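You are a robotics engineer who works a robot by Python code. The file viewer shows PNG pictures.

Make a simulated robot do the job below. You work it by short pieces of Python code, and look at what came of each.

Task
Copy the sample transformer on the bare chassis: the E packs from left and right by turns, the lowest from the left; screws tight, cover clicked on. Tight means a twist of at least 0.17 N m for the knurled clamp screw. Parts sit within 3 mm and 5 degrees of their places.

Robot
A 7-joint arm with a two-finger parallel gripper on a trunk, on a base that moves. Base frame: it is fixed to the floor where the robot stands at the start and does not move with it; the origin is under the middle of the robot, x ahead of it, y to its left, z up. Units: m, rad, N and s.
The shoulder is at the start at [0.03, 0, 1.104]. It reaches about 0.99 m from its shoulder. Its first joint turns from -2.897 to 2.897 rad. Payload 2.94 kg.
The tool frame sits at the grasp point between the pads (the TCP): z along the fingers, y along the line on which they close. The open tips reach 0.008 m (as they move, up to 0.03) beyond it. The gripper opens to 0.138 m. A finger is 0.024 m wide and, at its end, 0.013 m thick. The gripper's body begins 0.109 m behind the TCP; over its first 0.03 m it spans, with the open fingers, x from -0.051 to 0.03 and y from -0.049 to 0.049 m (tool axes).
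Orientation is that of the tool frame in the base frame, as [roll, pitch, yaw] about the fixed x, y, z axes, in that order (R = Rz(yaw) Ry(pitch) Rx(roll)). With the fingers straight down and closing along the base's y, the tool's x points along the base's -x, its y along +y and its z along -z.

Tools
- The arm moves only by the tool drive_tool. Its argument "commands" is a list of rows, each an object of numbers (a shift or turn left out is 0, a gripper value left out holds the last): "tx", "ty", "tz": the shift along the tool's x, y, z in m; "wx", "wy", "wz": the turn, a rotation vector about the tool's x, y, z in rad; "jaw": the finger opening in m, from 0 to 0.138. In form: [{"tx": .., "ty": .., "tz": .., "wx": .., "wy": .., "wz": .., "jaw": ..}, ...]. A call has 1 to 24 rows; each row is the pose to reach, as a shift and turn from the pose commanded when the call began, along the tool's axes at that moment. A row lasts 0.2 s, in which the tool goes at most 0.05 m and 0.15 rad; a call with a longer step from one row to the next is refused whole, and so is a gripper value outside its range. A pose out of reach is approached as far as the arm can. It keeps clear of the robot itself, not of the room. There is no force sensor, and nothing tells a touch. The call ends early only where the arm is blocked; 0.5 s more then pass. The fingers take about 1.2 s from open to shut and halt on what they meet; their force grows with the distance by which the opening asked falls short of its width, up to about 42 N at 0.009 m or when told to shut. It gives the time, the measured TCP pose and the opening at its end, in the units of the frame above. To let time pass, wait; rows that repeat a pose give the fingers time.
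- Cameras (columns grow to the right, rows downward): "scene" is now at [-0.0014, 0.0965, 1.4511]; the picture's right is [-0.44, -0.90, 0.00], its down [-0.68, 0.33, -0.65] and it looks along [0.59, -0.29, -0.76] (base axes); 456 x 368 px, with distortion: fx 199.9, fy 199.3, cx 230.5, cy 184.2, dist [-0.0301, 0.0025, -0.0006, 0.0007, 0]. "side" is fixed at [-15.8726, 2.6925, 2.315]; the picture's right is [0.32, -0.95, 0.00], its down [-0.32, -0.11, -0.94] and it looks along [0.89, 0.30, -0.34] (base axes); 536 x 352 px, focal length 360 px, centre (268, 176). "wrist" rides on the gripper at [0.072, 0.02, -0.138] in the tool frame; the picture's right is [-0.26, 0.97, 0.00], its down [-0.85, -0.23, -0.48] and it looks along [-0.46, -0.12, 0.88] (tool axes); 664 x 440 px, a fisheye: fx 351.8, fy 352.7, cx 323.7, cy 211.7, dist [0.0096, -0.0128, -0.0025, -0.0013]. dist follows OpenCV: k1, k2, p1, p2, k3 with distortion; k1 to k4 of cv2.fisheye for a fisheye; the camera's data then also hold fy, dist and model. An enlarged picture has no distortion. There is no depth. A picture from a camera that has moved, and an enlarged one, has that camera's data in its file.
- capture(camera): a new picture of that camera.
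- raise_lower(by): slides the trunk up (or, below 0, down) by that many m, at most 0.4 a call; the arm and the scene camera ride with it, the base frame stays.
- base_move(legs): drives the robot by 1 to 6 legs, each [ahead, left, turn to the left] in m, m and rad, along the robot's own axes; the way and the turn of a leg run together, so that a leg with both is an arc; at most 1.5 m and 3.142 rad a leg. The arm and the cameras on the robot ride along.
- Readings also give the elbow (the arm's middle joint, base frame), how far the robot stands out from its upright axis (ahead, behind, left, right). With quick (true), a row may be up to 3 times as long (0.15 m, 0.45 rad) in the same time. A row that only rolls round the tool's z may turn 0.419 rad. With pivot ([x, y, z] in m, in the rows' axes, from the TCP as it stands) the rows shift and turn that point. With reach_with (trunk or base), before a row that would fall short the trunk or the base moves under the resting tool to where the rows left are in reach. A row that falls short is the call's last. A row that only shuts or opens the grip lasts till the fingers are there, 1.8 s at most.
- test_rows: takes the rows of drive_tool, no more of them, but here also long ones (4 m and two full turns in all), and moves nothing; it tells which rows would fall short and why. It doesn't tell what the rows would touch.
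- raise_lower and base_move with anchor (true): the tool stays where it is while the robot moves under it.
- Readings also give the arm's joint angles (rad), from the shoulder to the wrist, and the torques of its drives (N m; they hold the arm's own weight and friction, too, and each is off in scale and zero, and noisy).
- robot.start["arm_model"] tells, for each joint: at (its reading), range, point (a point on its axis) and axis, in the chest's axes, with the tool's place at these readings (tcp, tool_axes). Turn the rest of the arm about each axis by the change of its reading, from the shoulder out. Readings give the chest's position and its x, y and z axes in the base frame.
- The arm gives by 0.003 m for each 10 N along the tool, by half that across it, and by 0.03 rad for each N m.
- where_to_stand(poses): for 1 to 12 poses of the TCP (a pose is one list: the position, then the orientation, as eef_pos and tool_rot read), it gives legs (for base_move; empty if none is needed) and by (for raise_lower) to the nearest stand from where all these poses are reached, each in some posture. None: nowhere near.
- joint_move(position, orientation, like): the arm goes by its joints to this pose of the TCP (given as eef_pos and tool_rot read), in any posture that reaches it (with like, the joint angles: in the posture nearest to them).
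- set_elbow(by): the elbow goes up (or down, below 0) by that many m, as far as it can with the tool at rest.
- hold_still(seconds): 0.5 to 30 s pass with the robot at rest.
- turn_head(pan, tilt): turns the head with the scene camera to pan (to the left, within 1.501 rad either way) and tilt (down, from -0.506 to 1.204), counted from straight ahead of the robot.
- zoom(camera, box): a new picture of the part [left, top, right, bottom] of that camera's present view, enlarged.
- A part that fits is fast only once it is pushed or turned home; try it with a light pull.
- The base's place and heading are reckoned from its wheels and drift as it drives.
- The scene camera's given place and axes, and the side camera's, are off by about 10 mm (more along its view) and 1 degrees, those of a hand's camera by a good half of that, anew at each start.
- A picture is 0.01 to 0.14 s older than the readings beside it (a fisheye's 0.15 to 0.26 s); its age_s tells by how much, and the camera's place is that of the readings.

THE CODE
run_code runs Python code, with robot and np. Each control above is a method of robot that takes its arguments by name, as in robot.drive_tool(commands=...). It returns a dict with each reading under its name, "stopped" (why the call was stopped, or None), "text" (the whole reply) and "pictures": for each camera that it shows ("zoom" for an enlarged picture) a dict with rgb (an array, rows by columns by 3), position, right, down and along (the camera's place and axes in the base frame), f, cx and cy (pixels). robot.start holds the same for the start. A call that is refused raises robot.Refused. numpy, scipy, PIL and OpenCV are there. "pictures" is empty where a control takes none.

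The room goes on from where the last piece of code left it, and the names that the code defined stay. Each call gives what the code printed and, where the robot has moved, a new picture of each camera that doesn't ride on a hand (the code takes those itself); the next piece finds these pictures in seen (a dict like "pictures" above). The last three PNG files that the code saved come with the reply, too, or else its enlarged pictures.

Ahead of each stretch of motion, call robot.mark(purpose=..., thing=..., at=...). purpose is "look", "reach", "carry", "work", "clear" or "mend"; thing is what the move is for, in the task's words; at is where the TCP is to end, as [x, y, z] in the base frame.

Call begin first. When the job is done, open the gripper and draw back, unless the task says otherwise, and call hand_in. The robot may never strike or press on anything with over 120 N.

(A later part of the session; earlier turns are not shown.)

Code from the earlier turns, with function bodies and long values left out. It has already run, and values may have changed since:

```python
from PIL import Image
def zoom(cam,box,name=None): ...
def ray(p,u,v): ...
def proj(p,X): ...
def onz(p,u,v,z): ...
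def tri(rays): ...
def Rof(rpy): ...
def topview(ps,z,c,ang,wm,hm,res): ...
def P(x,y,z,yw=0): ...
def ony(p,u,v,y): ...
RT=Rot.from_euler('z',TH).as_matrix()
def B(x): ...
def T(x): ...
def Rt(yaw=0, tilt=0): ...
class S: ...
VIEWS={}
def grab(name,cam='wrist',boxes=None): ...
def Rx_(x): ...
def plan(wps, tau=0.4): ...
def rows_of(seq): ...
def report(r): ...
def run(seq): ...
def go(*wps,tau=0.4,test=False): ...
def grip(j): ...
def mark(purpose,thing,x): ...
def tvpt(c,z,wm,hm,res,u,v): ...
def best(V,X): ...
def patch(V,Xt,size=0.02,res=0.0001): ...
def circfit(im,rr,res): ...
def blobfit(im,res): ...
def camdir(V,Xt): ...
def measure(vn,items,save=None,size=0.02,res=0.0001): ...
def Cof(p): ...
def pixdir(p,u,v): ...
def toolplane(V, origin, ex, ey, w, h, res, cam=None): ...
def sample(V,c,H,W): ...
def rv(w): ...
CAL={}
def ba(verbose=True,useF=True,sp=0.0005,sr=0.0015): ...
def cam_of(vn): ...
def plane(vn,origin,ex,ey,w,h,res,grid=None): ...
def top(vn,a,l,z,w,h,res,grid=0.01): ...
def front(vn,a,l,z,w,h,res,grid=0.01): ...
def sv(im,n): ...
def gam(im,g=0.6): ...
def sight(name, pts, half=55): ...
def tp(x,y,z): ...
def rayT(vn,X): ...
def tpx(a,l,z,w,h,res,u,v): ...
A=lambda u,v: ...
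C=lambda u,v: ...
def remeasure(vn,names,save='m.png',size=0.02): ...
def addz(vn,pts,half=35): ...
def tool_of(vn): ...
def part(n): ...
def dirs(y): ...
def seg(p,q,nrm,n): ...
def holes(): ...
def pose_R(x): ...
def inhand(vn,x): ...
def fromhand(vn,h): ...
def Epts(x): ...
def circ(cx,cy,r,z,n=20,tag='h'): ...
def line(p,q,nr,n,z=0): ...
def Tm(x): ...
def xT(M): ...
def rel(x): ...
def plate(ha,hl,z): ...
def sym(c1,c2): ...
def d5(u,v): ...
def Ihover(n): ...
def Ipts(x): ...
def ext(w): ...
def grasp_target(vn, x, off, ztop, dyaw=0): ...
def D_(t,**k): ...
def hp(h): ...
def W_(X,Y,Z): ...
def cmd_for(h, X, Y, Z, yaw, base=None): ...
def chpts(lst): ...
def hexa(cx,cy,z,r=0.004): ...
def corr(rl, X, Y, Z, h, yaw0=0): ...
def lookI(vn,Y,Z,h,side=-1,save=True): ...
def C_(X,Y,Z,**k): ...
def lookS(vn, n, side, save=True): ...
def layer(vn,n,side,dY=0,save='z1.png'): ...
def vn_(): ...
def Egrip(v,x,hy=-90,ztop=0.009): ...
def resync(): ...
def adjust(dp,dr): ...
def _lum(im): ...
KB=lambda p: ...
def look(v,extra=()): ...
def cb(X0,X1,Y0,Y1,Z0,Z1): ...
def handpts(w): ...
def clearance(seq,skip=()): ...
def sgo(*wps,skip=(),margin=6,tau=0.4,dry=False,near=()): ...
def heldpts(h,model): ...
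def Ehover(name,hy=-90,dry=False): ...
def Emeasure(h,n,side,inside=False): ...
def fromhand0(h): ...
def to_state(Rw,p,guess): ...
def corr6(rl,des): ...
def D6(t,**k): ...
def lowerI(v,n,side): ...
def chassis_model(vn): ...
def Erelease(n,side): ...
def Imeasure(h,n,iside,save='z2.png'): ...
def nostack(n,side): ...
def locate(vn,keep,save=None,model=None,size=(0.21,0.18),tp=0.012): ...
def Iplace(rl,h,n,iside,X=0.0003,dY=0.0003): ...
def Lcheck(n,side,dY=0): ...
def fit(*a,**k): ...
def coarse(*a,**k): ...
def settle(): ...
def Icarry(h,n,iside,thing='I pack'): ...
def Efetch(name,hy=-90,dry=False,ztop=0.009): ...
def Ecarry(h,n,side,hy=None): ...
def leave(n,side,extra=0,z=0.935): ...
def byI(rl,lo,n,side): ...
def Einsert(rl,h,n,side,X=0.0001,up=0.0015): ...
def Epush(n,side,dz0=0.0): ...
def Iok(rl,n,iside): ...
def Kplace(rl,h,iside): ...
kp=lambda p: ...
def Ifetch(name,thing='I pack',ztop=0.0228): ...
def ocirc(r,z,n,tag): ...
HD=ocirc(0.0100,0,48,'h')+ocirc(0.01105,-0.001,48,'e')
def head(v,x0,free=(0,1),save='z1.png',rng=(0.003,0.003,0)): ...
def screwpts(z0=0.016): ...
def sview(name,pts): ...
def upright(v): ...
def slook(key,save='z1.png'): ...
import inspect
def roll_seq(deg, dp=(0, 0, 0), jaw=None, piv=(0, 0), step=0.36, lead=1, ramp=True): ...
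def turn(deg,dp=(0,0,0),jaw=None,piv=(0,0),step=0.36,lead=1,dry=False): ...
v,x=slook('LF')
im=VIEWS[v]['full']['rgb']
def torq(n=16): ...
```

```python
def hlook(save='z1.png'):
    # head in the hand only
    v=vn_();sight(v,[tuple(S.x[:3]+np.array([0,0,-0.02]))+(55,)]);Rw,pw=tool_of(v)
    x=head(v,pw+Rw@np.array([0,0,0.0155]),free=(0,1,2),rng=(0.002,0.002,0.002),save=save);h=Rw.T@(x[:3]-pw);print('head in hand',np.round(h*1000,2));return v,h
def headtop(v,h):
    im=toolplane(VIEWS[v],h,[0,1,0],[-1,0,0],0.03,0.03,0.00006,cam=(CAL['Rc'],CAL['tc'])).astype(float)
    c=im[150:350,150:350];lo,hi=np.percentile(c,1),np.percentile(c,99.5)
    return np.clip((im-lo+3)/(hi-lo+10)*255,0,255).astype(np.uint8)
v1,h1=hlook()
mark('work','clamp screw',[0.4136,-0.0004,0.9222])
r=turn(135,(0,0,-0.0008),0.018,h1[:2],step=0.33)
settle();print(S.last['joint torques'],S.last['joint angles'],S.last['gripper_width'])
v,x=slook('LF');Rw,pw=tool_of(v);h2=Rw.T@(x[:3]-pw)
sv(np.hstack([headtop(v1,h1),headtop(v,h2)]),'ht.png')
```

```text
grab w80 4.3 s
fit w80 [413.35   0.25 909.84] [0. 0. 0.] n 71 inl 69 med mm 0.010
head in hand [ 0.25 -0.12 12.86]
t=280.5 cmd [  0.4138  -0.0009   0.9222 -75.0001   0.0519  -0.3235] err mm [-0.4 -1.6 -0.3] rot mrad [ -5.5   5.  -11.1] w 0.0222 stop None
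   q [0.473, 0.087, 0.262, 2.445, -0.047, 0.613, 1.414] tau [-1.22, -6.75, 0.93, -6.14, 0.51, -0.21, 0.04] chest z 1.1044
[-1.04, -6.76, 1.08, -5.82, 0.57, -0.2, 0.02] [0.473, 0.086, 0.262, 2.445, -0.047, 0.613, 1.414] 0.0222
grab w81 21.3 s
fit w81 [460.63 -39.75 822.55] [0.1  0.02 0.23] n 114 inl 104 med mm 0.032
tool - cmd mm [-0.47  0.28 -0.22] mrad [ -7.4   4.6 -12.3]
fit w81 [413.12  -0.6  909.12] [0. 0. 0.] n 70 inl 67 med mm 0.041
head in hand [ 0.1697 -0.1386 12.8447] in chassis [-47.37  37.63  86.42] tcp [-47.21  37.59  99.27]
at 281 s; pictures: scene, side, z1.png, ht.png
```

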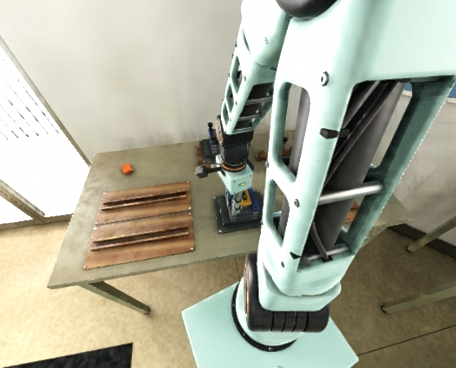

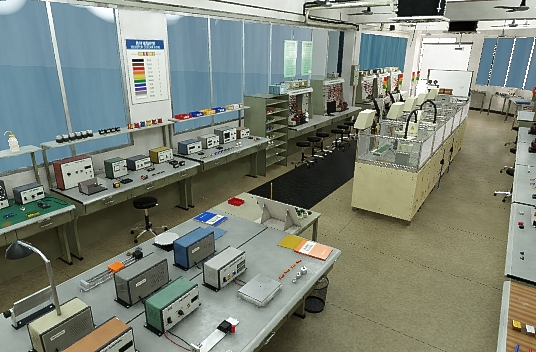

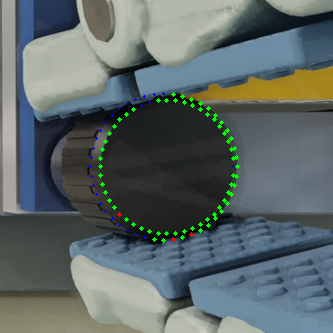

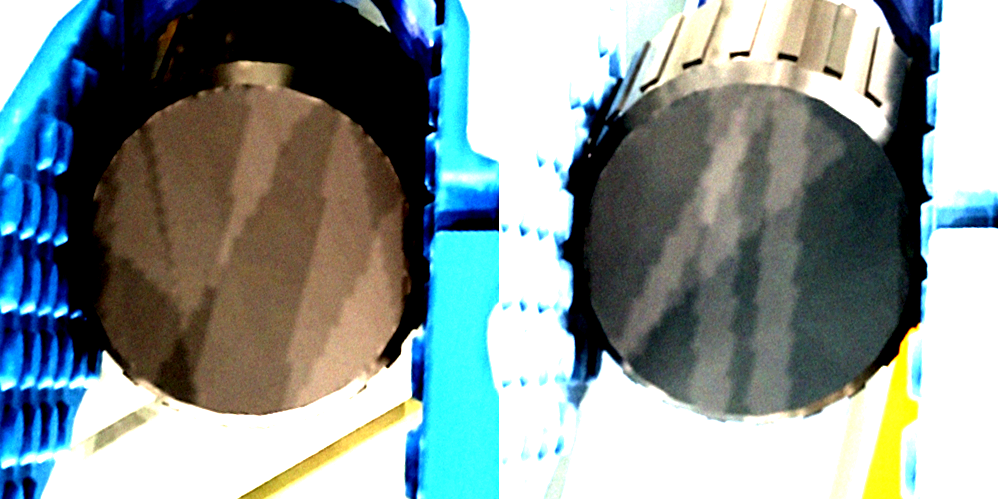

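```python
mark('work','clamp screw',[0.4136,-0.0004,0.9217])
r=turn(86,(0,0.0004,-0.0005),0.018,(0.0002,-0.00013),step=0.33)
settle();print(S.last['joint torques'],S.last['joint angles'],S.last['gripper_width'])
v2=v;v,x=slook('LF');Rw,pw=tool_of(v);h3=Rw.T@(x[:3]-pw)
sv(np.hstack([headtop(v2,h2),headtop(v,h2)]),'ht.png')
```

```text
t=282.7 cmd [   0.4134   -0.0006    0.9217 -160.9998   -0.319    -0.0743] err mm [-1.1 -0.6 -0.2] rot mrad [-1.1  5.5 -8.1] w 0.0222 stop None
   q [0.332, 0.086, 0.115, 2.445, -0.017, 0.613, 2.882] tau [-0.95, -7.16, 0.65, -6.88, 0.5, -0.68, -0.01] chest z 1.1044
[-0.79, -7.12, 0.7, -7.01, 0.54, -0.71, 0.01] [0.332, 0.086, 0.115, 2.445, -0.019, 0.613, 2.882] 0.0222
grab w82 16.6 s
fit w82 [460.24 -38.96 822.73] [-0.01  0.04  0.05] n 96 inl 94 med mm 0.016
tool - cmd mm [-0.91  0.15 -0.25] mrad [-1.7  6.7 -7.1]
fit w82 [412.63  -0.27 908.68] [0. 0. 0.] n 61 inl 59 med mm 0.043
head in hand [ 0.1702 -0.1053 12.7588] in chassis [-47.86  37.97  85.98] tcp [-47.98  37.83  98.74]
at 283 s; pictures: scene, side, z1.png, ht.png
```

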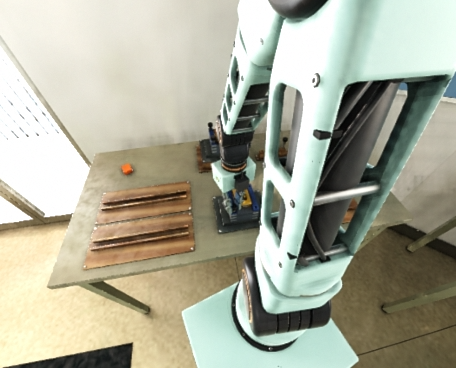

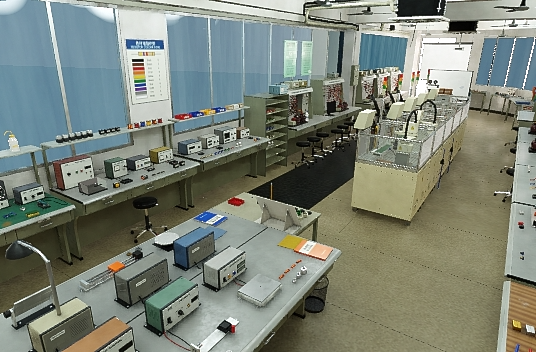

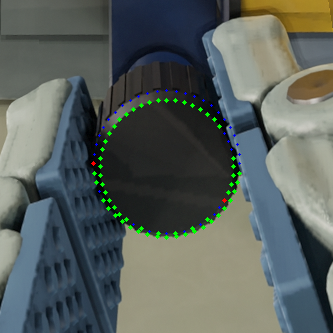

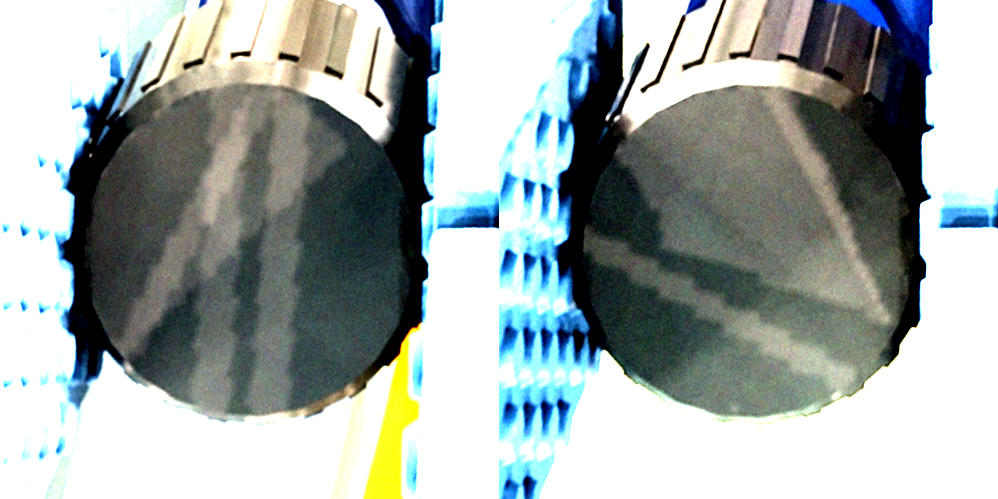

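```python
mark('work','clamp screw',[0.4136,-0.0002,0.9215])
grip(0.031)
r=turn(-240,(0.4137-S.x[0],-0.0002-S.x[1],0.0005),0.031,step=0.40)
grip(0.018)
v1,h1=hlook()
r=turn(150,(0,0,-0.0008),0.018,h1[:2],step=0.33)
settle();print(S.last['joint torques'],S.last['joint angles'],S.last['gripper_width'])
v,x=slook('LF');Rw,pw=tool_of(v);h2=Rw.T@(x[:3]-pw)
sv(np.hstack([headtop(v1,h1),headtop(v,h1)]),'ht.png')
```

```text
t=283.9 cmd [   0.4134   -0.0006    0.9217 -160.9998   -0.319    -0.0743] err mm [ 0.4 -0.2 -0.1] rot mrad [-0.   5.9 -3.1] w 0.0307 stop None
   q [0.332, 0.087, 0.115, 2.445, -0.019, 0.611, 2.876] tau [-0.37, -7.95, 0.4, -5.94, 0.08, -0.08, 0.0] chest z 1.1044
t=286.9 cmd [ 0.4137 -0.0002  0.9222 79.0003  0.0952  0.3135] err mm [-0.2 -0.2  0.2] rot mrad [-4.8  4.9  1.3] w 0.0307 stop None
   q [0.567, 0.089, 0.367, 2.445, -0.063, 0.613, -1.265] tau [-0.31, -7.27, -0.53, -6.5, 0.1, -0.03, 0.04] chest z 1.1044
t=287.5 cmd [ 0.4137 -0.0002  0.9222 79.0003  0.0952  0.3135] err mm [-0.4 -0.5  0.1] rot mrad [-4.   3.7  0.3] w 0.0218 stop None
   q [0.567, 0.091, 0.367, 2.445, -0.063, 0.613, -1.265] tau [-0.74, -7.34, 0.06, -6.46, 0.1, -0.08, -0.04] chest z 1.1044
grab w83 4.5 s
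fit w83 [413.28  -1.22 909.67] [0. 0. 0.] n 70 inl 67 med mm 0.039
head in hand [ 0.5  -0.04 12.64]
t=289.9 cmd [  0.4138  -0.0012   0.9214 -71.0002   0.0743  -0.319 ] err mm [-0.6  0.2 -0.3] rot mrad [-7.4  4.  -7.9] w 0.0218 stop None
   q [0.323, 0.086, 0.11, 2.445, -0.028, 0.609, 1.321] tau [-0.94, -7.9, 0.93, -6.57, 0.78, -0.17, -0.07] chest z 1.1044
[-1.03, -7.64, 0.99, -6.5, 0.62, -0.18, -0.01] [0.323, 0.086, 0.11, 2.445, -0.028, 0.609, 1.321] 0.0218
grab w84 19.8 s
fit w84 [460.53 -38.25 822.92] [-0.06  0.11  0.11] n 108 inl 99 med mm 0.026
tool - cmd mm [-0.79  0.16 -0.57] mrad [-6.4  2.1 -7.1]
fit w84 [412.86  -0.89 907.99] [0. 0. 0.] n 64 inl 61 med mm 0.049
head in hand [ 0.2563 -0.1584 12.8331] in chassis [-47.63  37.35  85.29] tcp [-47.45  37.23  98.12]
at 290 s; pictures: scene, side, z1.png, ht.png
```

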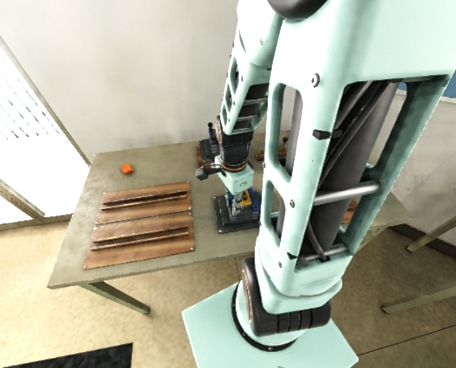

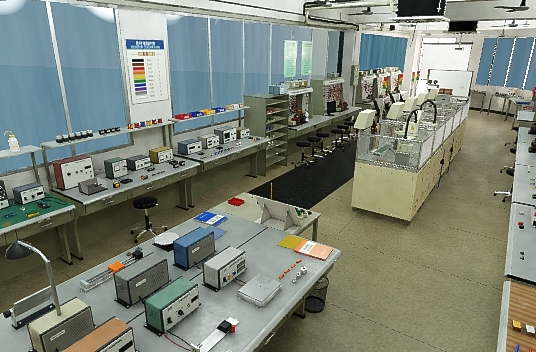

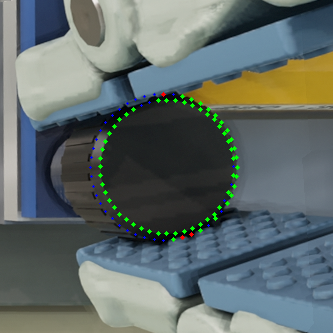

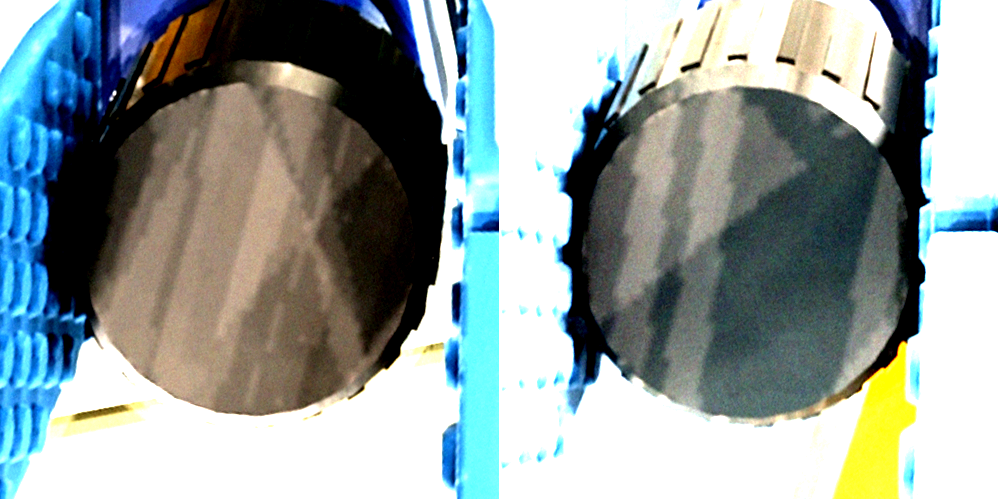

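```python
mark('work','clamp screw',[0.4136,-0.0004,0.9212])
r=turn(88,(0,0.0005,-0.0002),0.018,(0.00025,-0.00013),step=0.28)
settle();print(S.last['joint torques'],S.last['joint angles'],S.last['gripper_width'])
v2=v;v,x=slook('LF');Rw,pw=tool_of(v);h3=Rw.T@(x[:3]-pw)
sv(np.hstack([headtop(v2,h2),headtop(v,h2)]),'ht.png')
```

```text
t=292.4 cmd [   0.4134   -0.0007    0.9212 -158.9997   -0.3163   -0.0854] err mm [-0.9  0.8 -1.4] rot mrad [-4.1  7.6 -6. ] w 0.0218 stop None
   q [0.192, 0.087, -0.028, 2.445, 0.0, 0.613, 2.829] tau [-1.1, -8.13, 0.22, -7.54, 0.35, -0.63, 0.06] chest z 1.1044
[-0.76, -7.8, 0.23, -7.47, 0.41, -0.64, -0.07] [0.19, 0.087, -0.028, 2.445, 0.0, 0.613, 2.829] 0.0218
grab w85 19.0 s
fit w85 [460.94 -37.74 821.9 ] [0.   0.09 0.03] n 105 inl 90 med mm 0.038
tool - cmd mm [-1.47  0.37 -0.66] mrad [-4.1  6.  -5.7]
fit w85 [411.99  -0.22 907.6 ] [0. 0. 0.] n 64 inl 63 med mm 0.037
head in hand [ 0.0561 -0.1177 12.9259] in chassis [-48.51  38.01  84.9 ] tcp [-48.51  37.93  97.83]
at 293 s; pictures: scene, side, z1.png, ht.png
```

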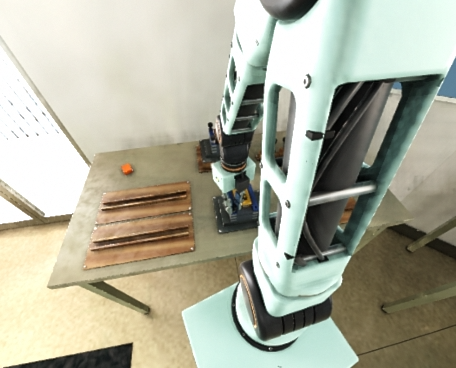

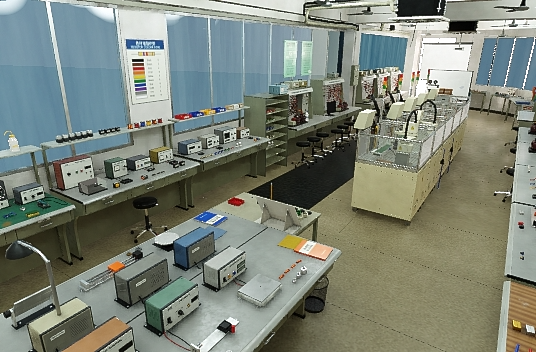

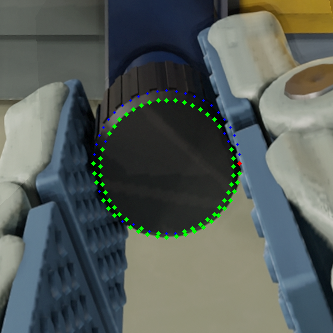

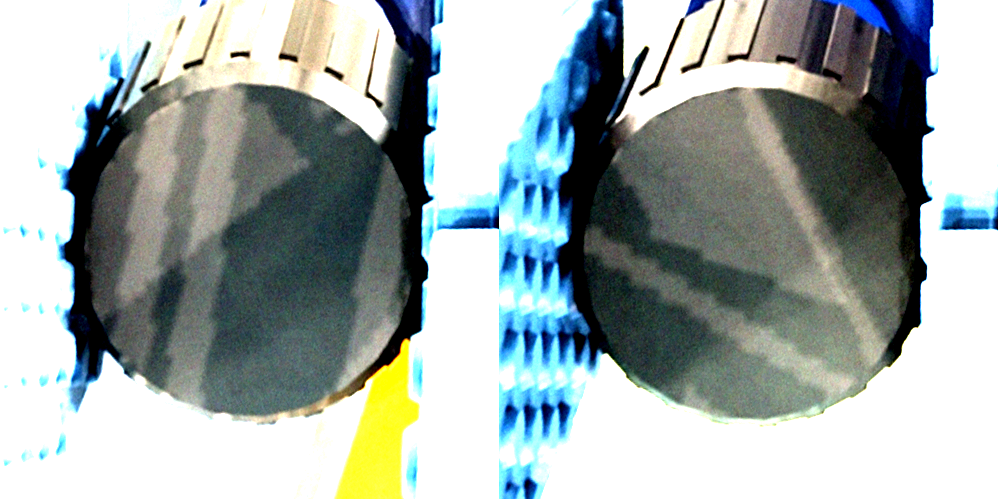

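```python
print(HD[:3],len(HD))
ims=[]
for vv in ['w79','w82','w85']:
    p=W_(-0.0475,0.038,0.0562)
    im=top(vv,p[0],p[1],p[2],0.03,0.03,0.00007,0.005).astype(float)
    ims.append(np.clip((im/110)**0.7*255,0,255).astype(np.uint8))
sv(np.hstack(ims),'a.png')
ims=[]
for vv in ['w78','w81','w84']:
    p=W_(-0.0475,0.038,0.0562)
    im=top(vv,p[0],p[1],p[2],0.03,0.03,0.00007,0.005).astype(float)
    ims.append(np.clip((im/140)**0.7*255,0,255).astype(np.uint8))
sv(np.hstack(ims),'b.png')
V=sview('s4',[W_(-0.0475,0.038,0.065)])
sv(gam(V['zs'][0]['rgb']),'c.png')
```

```text
[(array([0.01, 0.  , 0.  ]), array([-0.,  1.,  0.]), array([ 1.,  0., -0.]), 'h'), (array([0.0099, 0.0013, 0.    ]), array([-0.1305,  0.9914,  0.    ]), array([ 0.9914,  0.1305, -0.    ]), 'h'), (array([0.0097, 0.0026, 0.    ]), array([-0.2588,  0.9659,  0.    ]), array([ 0.9659,  0.2588, -0.    ]), 'h')] 96
grab s4 1.4 s
at 293 s; pictures: a.png, b.png, c.png
```

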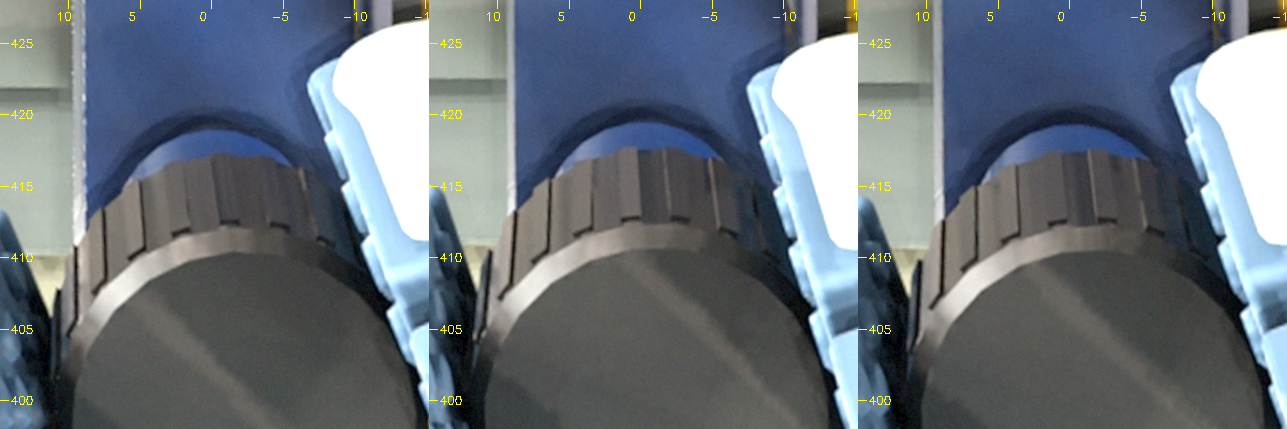

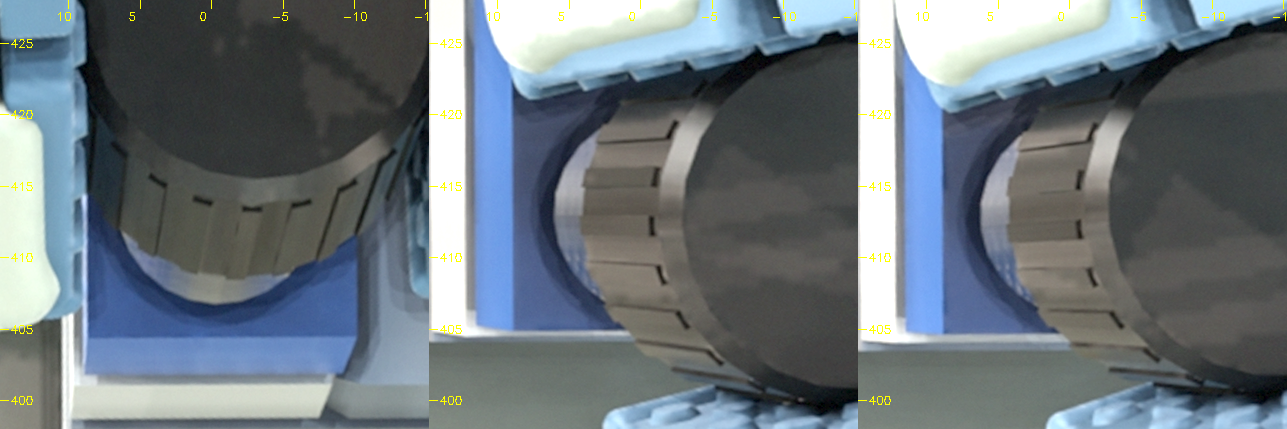

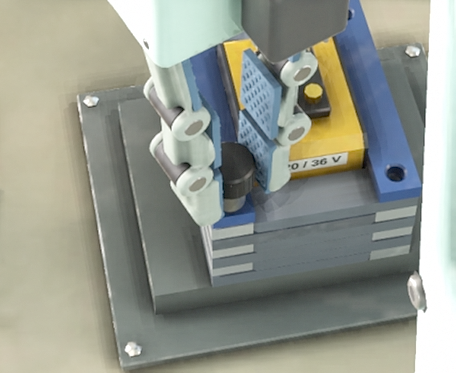

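```python
mark('work','clamp screw',[0.4137,-0.0002,0.9215])
grip(0.031)
r=turn(-195,(0.4138-S.x[0],-0.0002-S.x[1],0.0008),0.031,step=0.40)
grip(0.018)
r=turn(100,(0,0,-0.0003),0.018,step=0.28)
settle();print(S.last['joint torques'],S.last['joint angles'],S.last['gripper_width'])
v2=v;v,x=slook('LF');Rw,pw=tool_of(v);h2=Rw.T@(x[:3]-pw)
sv(np.hstack([headtop(v2,h3),headtop(v,h2)]),'ht.png')
```

```text
t=293.4 cmd [   0.4134   -0.0007    0.9212 -158.9997   -0.3163   -0.0854] err mm [-0.6  0.2  0.7] rot mrad [-3.4  0.3 -9. ] w 0.0307 stop None
   q [0.19, 0.084, -0.028, 2.449, -0.003, 0.604, 2.834] tau [-0.47, -7.98, 0.11, -5.85, 0.07, 0.06, -0.06] chest z 1.1044
t=296.0 cmd [ 0.4138 -0.0002  0.922  36.0004  0.2834  0.1644] err mm [-0.   0.4  0. ] rot mrad [-6.1  5.4  0.8] w 0.0307 stop None
   q [0.396, 0.086, 0.188, 2.443, -0.035, 0.614, -0.543] tau [-0.47, -8.02, 0.2, -6.24, 0.07, 0.03, 0.05] chest z 1.1044
t=296.6 cmd [ 0.4138 -0.0002  0.922  36.0004  0.2834  0.1644] err mm [ 0.2  0.1 -0.1] rot mrad [-7.7  4.2  0.8] w 0.0216 stop None
   q [0.396, 0.086, 0.188, 2.443, -0.037, 0.614, -0.541] tau [-0.66, -7.14, 0.38, -6.4, 0.37, 0.14, -0.07] chest z 1.1044
t=298.8 cmd [  0.4138  -0.0002   0.9217 -64.0003   0.1126  -0.3076] err mm [-0.1 -2.4  0.2] rot mrad [-3.5  7.1 -3.1] w 0.0216 stop None
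   q [0.251, 0.086, 0.035, 2.443, -0.014, 0.613, 1.182] tau [-2.29, -7.74, 1.3, -5.99, 0.98, -0.26, 0.02] chest z 1.1044
[-2.01, -7.2, 1.44, -6.49, 0.97, -0.23, 0.01] [0.25, 0.086, 0.035, 2.443, -0.014, 0.613, 1.182] 0.0216
grab w86 22.0 s
fit w86 [460.92 -39.85 822.38] [0.29 0.1  0.22] n 113 inl 105 med mm 0.027
tool - cmd mm [-0.49 -0.12  0.26] mrad [-10.4   4.6  -4.1]
fit w86 [413.03  -0.13 908.36] [0. 0. 0.] n 62 inl 61 med mm 0.048
head in hand [ 0.4187 -0.1236 13.5875] in chassis [-47.47  38.1   85.66] tcp [-47.19  37.91  99.25]
at 299 s; pictures: scene, side, z1.png, ht.png
```

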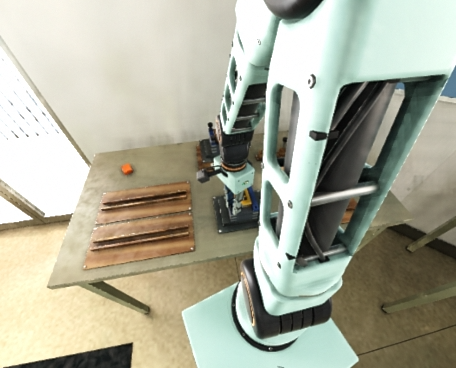

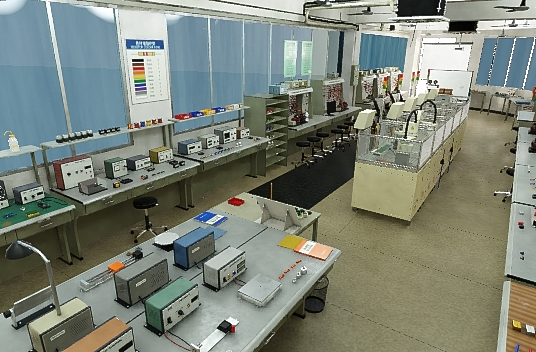

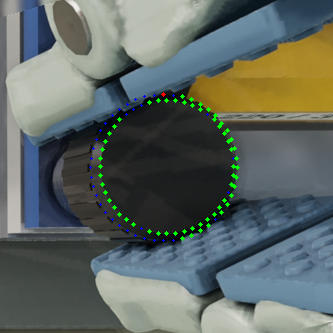

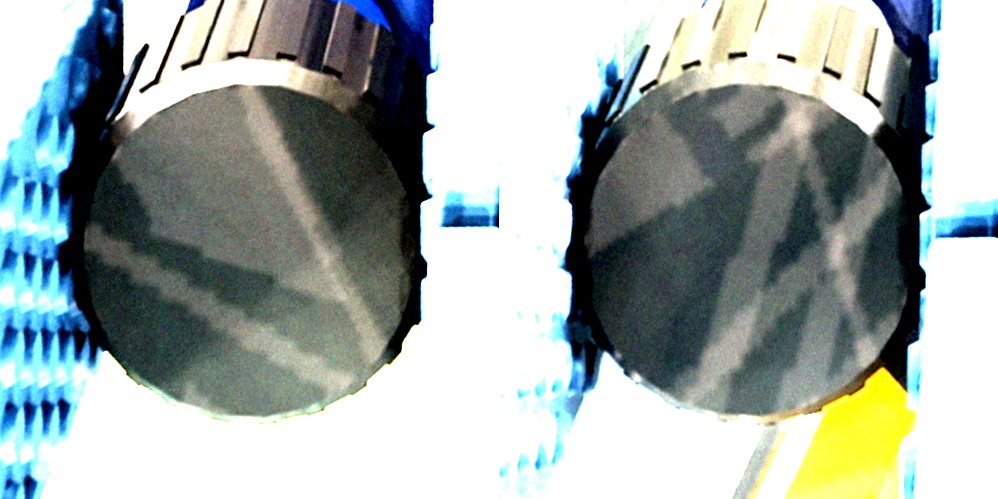

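```python
mark('work','clamp screw',[0.4136,-0.0006,0.9214])
r=turn(97,(0,-0.0005,-0.0003),0.018,(0.0003,-0.0001),step=0.28)
settle();print(S.last['joint torques'],S.last['joint angles'],S.last['gripper_width'])
v2=v;v,x=slook('LF');Rw,pw=tool_of(v);h3=Rw.T@(x[:3]-pw)
sv(np.hstack([headtop(v2,h2),headtop(v,h2)]),'ht.png')
```

```text
t=301.2 cmd [   0.4133   -0.0007    0.9214 -160.9998   -0.319    -0.0743] err mm [-1.  -0.4 -0.5] rot mrad [-1.3  9.7 -4.1] w 0.0216 stop None
   q [0.11, 0.086, -0.112, 2.443, 0.014, 0.616, 2.847] tau [-1.12, -7.68, 0.43, -7.22, 0.5, -0.6, -0.02] chest z 1.1043
[-1.0, -7.43, 0.43, -7.38, 0.49, -0.54, 0.0] [0.11, 0.086, -0.112, 2.443, 0.016, 0.616, 2.847] 0.0216
grab w87 17.4 s
fit w87 [460.3  -38.85 822.27] [-0.01 -0.11  0.08] n 95 inl 90 med mm 0.018
tool - cmd mm [-0.62  0.26  0.04] mrad [-2.2 11.1 -3.6]
fit w87 [412.84  -0.22 907.67] [0. 0. 0.] n 64 inl 61 med mm 0.041
head in hand [ 0.2632 -0.1234 13.747 ] in chassis [-47.65  38.01  84.97] tcp [-47.79  37.83  98.72]
at 302 s; pictures: scene, side, z1.png, ht.png
```

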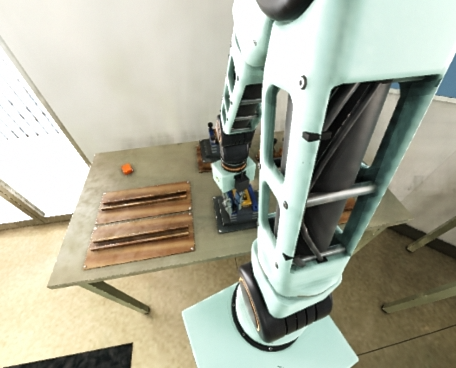

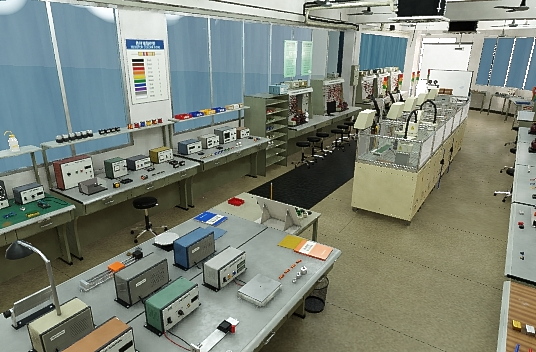

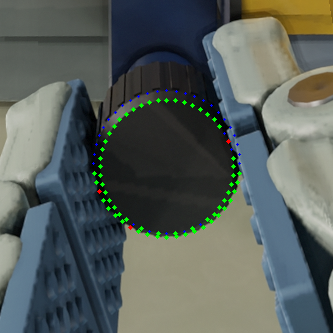

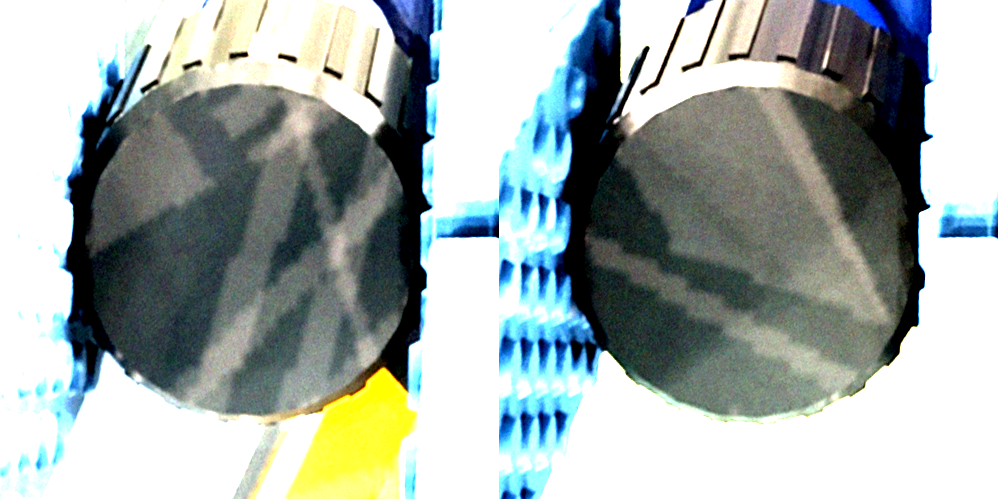

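```python
AM=robot.start['arm_model']
def jac(q):
    R=np.eye(3);t=np.zeros(3);ax=[];pt=[]
    for i in range(7):
        a=R@np.array(AM['axis'][i]);p=R@np.array(AM['point'][i])+t;ax.append(a);pt.append(p)
        Ri=rv(a/np.linalg.norm(a)*(q[i]-AM['at'][i]));R=Ri@R;t=Ri@(t-p)+p
    tcp=R@np.array(AM['tcp'])+t
    J=np.array([np.r_[RT.T@np.cross(a,tcp-p),RT.T@a] for a,p in zip(ax,pt)]).T
    return J,tcp
def wrench(q,dtau):
    J,_=jac(q);sg=np.array([.2,.25,.2,.2,.07,.07,.05]);A=J.T/sg[:,None]
    C=np.linalg.inv(A.T@A);w=C@A.T@(np.array(dtau)/sg);print('arm pushes F',np.round(w[:3],1),'+-',np.round(np.sqrt(np.diag(C))[:3],1),'M',np.round(w[3:],2));return w
wrench([0.353,0.077,0.141,2.442,-0.028,0.621,2.819],[-0.8,0.93,0.33,-0.9,0.1,-1.06,0.05])
wrench([0.332,0.086,0.115,2.445,-0.019,0.613,2.882],[-0.5,0.8,0.27,-1.0,0.44,-0.62,0])
wrench([0.19,0.087,-0.028,2.445,0.0,0.613,2.829],[-0.46,0,0.1,-1.65,0.31,-0.7,0.03])
wrench([0.11,0.086,-0.112,2.443,0.016,0.616,2.847],[-0.6,0.4,0.3,-1.4,0.42,-0.6,0.0])
V=sview('s5',[W_(-0.0475,0.038,0.065)])
ims=[]
for vv in ['s3','s4','s5']:
    p=W_(-0.0475,0.038,0.068)
    ims.append(gam(front(vv,p[0],p[1],p[2],0.04,0.06,0.0001,0.005)))
sv(np.hstack(ims),'c.png')
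```

```text
arm pushes F [ 4.1  2.4 -5.5] +- [0.8 0.5 0.7] M [-0.47  0.07 -0.05]
arm pushes F [ 4.2  1.5 -3.3] +- [0.8 0.5 0.7] M [ 0.4   0.58 -0.  ]
arm pushes F [ 4.4  1.3 -1.1] +- [0.8 0.5 0.7] M [ 0.18  0.53 -0.03]
arm pushes F [ 4.8  1.7 -2.2] +- [0.8 0.5 0.7] M [ 0.27  0.72 -0.  ]
grab s5 1.5 s
at 302 s; pictures: c.png
```

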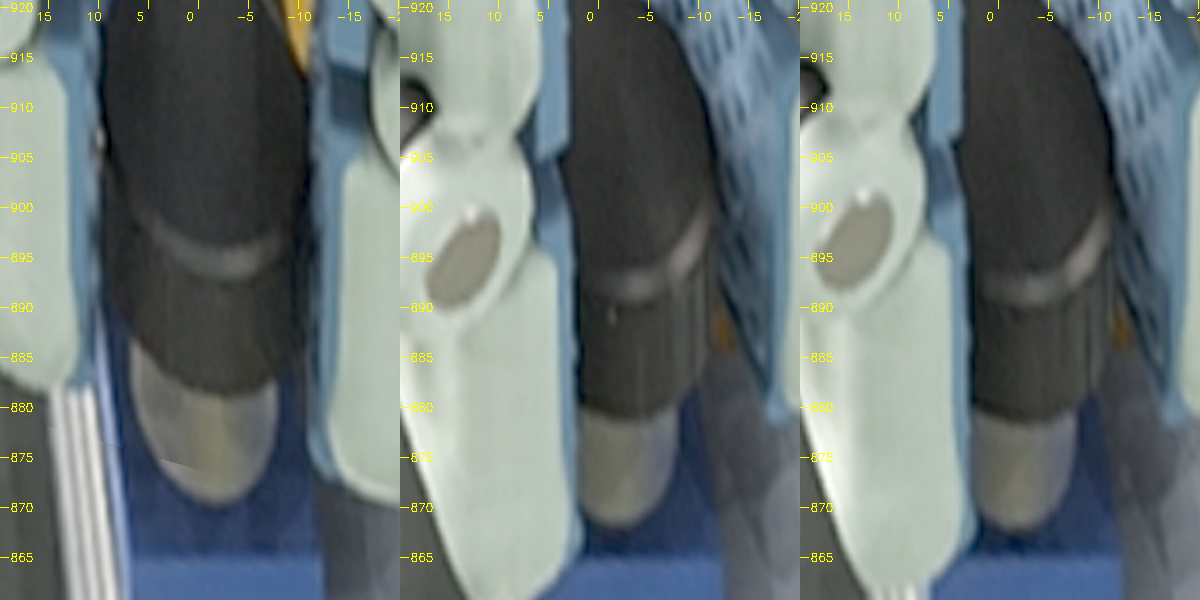

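```python
mark('work','clamp screw',[0.4133,-0.0004,0.9215])
grip(0.031)
r=turn(-284,(0.4133-S.x[0],-0.0004-S.x[1],0.0003),0.031,step=0.40)
settle()
v,x=slook('LF')
V=sview('s6',[W_(-0.0475,0.038,0.065)])
ims=[]
for vv in ['s4','s5','s6']:
    p=W_(-0.0475,0.038,0.068)
    ims.append(gam(front(vv,p[0],p[1],p[2],0.04,0.06,0.0001,0.005)))
sv(np.hstack(ims),'c.png')
```

```text
t=302.2 cmd [   0.4133   -0.0007    0.9214 -160.9998   -0.319    -0.0743] err mm [0.8 1.1 0.3] rot mrad [-3.9  1.4 -5.1] w 0.0305 stop None
   q [0.108, 0.082, -0.11, 2.447, 0.01, 0.607, 2.854] tau [-0.12, -7.17, -0.09, -5.94, 0.16, -0.09, -0.08] chest z 1.1044
t=305.7 cmd [  0.4133  -0.0004   0.9217 122.9996  -0.1493   0.2916] err mm [-1.1 -0.4 -0.7] rot mrad [-3.4  4.5  1.4] w 0.0305 stop None
   q [0.548, 0.087, 0.34, 2.447, -0.054, 0.611, -2.047] tau [-0.71, -7.76, 0.05, -6.22, 0.21, -0.05, 0.07] chest z 1.1045
grab w88 15.1 s
fit w88 [460.32 -39.14 821.95] [-0.01  0.09  0.18] n 72 inl 67 med mm 0.014
tool - cmd mm [-0.9   0.48  0.1 ] mrad [-3.5  1.5 -1. ]
fit w88 [412.66   0.39 907.8 ] [0. 0. 0.] n 71 inl 67 med mm 0.038
head in hand [-0.1888 -0.3651 13.9881] in chassis [-47.83  38.63  85.1 ] tcp [-48.1   38.31  99.09]
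grab s6 1.6 s
at 306 s; pictures: scene, side, z1.png, c.png
```

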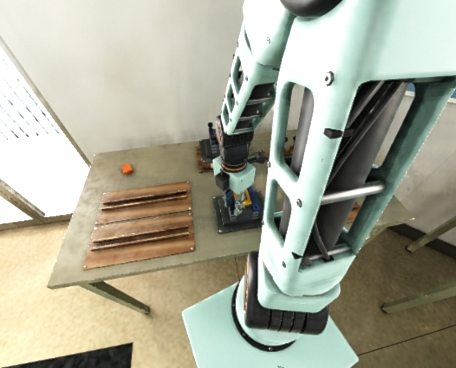

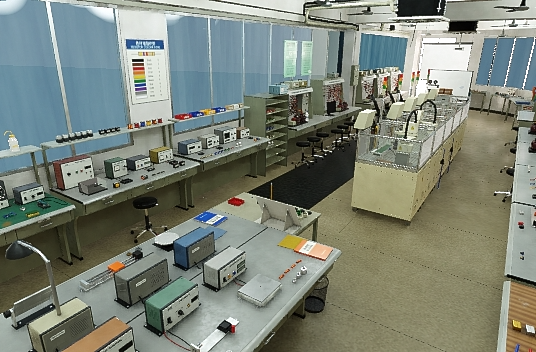

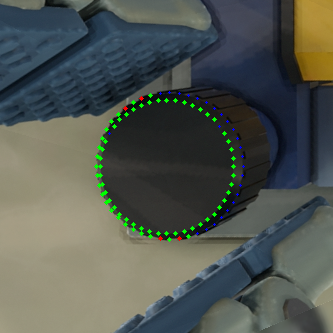

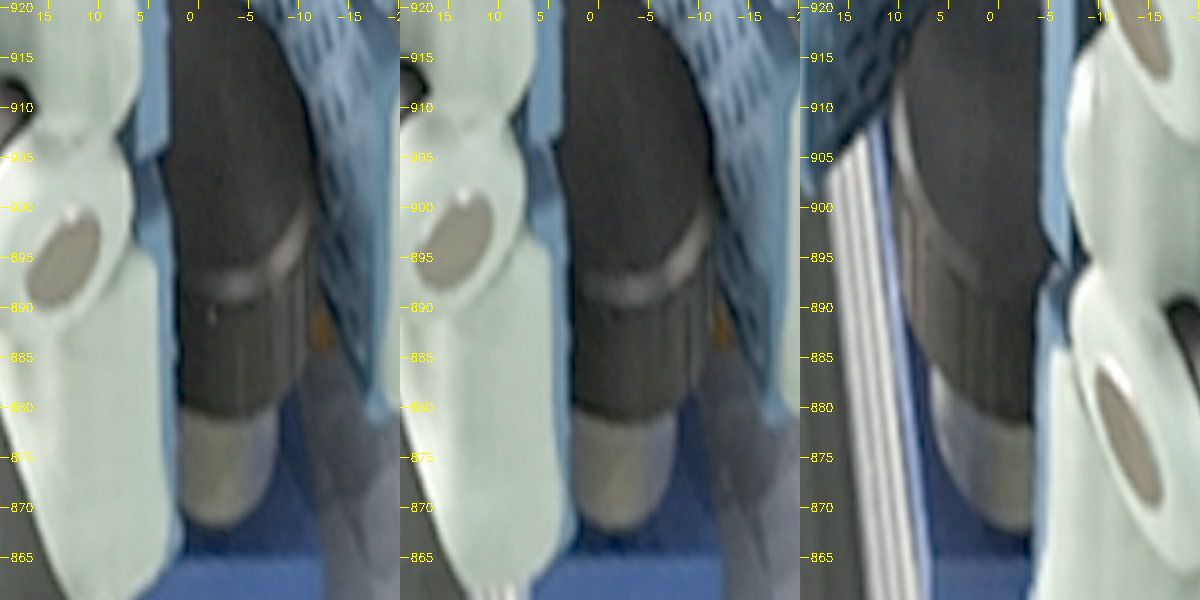

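```python
mark('work','clamp screw',[0.4133,-0.0004,0.9213])
grip(0.018)
r=turn(142,(0,0,-0.0004),0.018,(-0.0001,-0.0001),step=0.3)
settle();print(S.last['joint torques'],S.last['joint angles'],S.last['gripper_width'])
v2=v;v,x=slook('LF');Rw,pw=tool_of(v);h2=Rw.T@(x[:3]-pw)
sv(np.hstack([headtop(v2,np.array([-0.00019,-0.00037,0.01399])),headtop(v,h2)]),'ht.png')
```

```text
t=306.7 cmd [  0.4133  -0.0004   0.9217 122.9996  -0.1493   0.2916] err mm [-0.8 -0.4 -0.7] rot mrad [-3.6  3.  -0.6] w 0.0222 stop None
   q [0.546, 0.086, 0.339, 2.449, -0.052, 0.609, -2.046] tau [-0.05, -7.16, -0.08, -5.98, 0.08, 0.15, -0.02] chest z 1.1045
t=309.1 cmd [  0.4133  -0.0001   0.9213 -19.0003   0.2972  -0.1379] err mm [-0.8 -0.5  1.2] rot mrad [-4.3  2.8 -8.5] w 0.0222 stop None
   q [0.325, 0.086, 0.112, 2.447, -0.024, 0.607, 0.414] tau [-1.29, -6.32, 0.32, -5.89, 0.47, -0.03, -0.01] chest z 1.1045
[-1.2, -6.72, 0.59, -5.75, 0.52, -0.23, -0.02] [0.323, 0.086, 0.112, 2.447, -0.024, 0.607, 0.414] 0.0222
grab w89 22.8 s
fit w89 [460.04 -38.4  823.76] [-0.    0.11  0.13] n 78 inl 68 med mm 0.017
tool - cmd mm [-0.45 -0.19  0.07] mrad [-4.3  0.9 -8. ]
fit w89 [413.21  -0.73 907.23] [0. 0. 0.] n 69 inl 62 med mm 0.040
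head in hand [-0.4218 -0.2244 14.1305] in chassis [-47.29  37.51  84.53] tcp [-47.68  37.91  98.65]
at 310 s; pictures: scene, side, z1.png, ht.png
```

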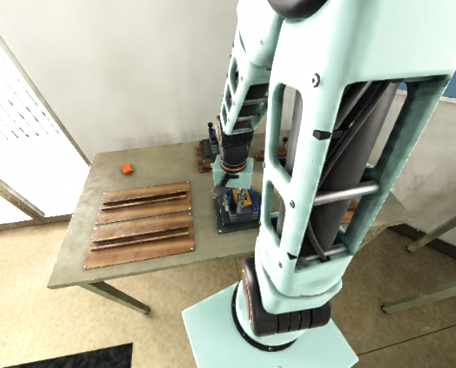

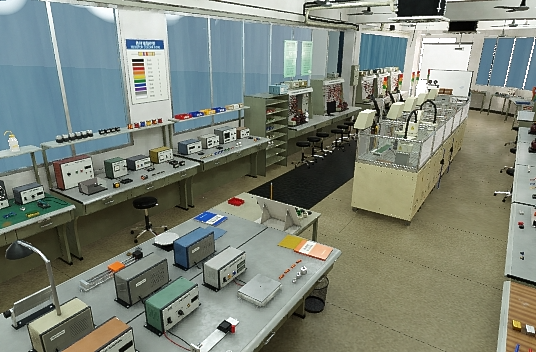

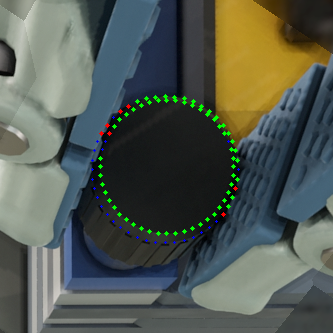

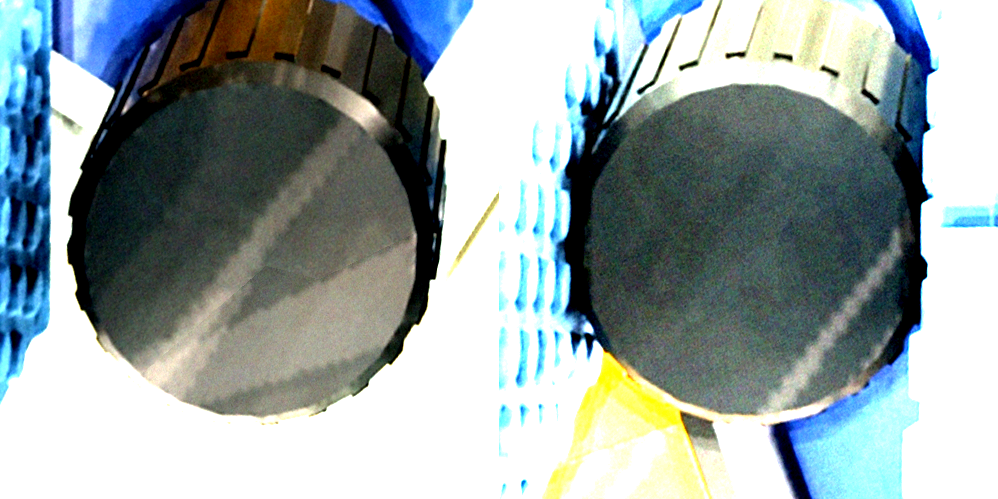

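```python
mark('work','clamp screw',[0.4133,-0.0004,0.921])
r=turn(142,(0,-0.0003,-0.0004),0.018,(-0.0003,-0.0001),step=0.3)
settle();print(S.last['joint torques'],S.last['joint angles'],S.last['gripper_width'])
v2=v;v,x=slook('LF');Rw,pw=tool_of(v);h3=Rw.T@(x[:3]-pw)
sv(np.hstack([headtop(v2,h2),headtop(v,h2)]),'ht.png')
V=sview('s7',[W_(-0.0475,0.038,0.065)])
ims=[]
for vv in ['s4','s5','s7']:
    p=W_(-0.0475,0.038,0.068)
    ims.append(gam(front(vv,p[0],p[1],p[2],0.04,0.06,0.0001,0.005)))
sv(np.hstack(ims),'c.png')
```

```text
t=311.9 cmd [   0.4138   -0.0006    0.9209 -160.9998   -0.319    -0.0743] err mm [-1.8  0.   1.1] rot mrad [-4.6  3.3 -5.1] w 0.0222 stop None
   q [0.113, 0.087, -0.106, 2.447, 0.01, 0.607, 2.854] tau [-0.14, -7.91, -0.76, -7.67, 0.08, -0.82, 0.03] chest z 1.1044
[-0.13, -8.61, -0.39, -7.57, 0.04, -0.85, -0.05] [0.113, 0.087, -0.106, 2.447, 0.01, 0.607, 2.854] 0.0222
grab w90 16.2 s
fit w90 [459.62 -38.61 824.02] [ 0.01 -0.09  0.09] n 98 inl 89 med mm 0.017
tool - cmd mm [-0.79  0.46 -0.14] mrad [-4.7  4.8 -3.9]
fit w90 [412.67  -0.2  906.72] [0. 0. 0.] n 64 inl 64 med mm 0.037
head in hand [-0.3554 -0.1456 14.0339] in chassis [-47.83  38.03  84.02] tcp [-47.45  38.07  98.05]
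grab s7 1.4 s
at 312 s; pictures: scene, side, z1.png, ht.png, c.png
```

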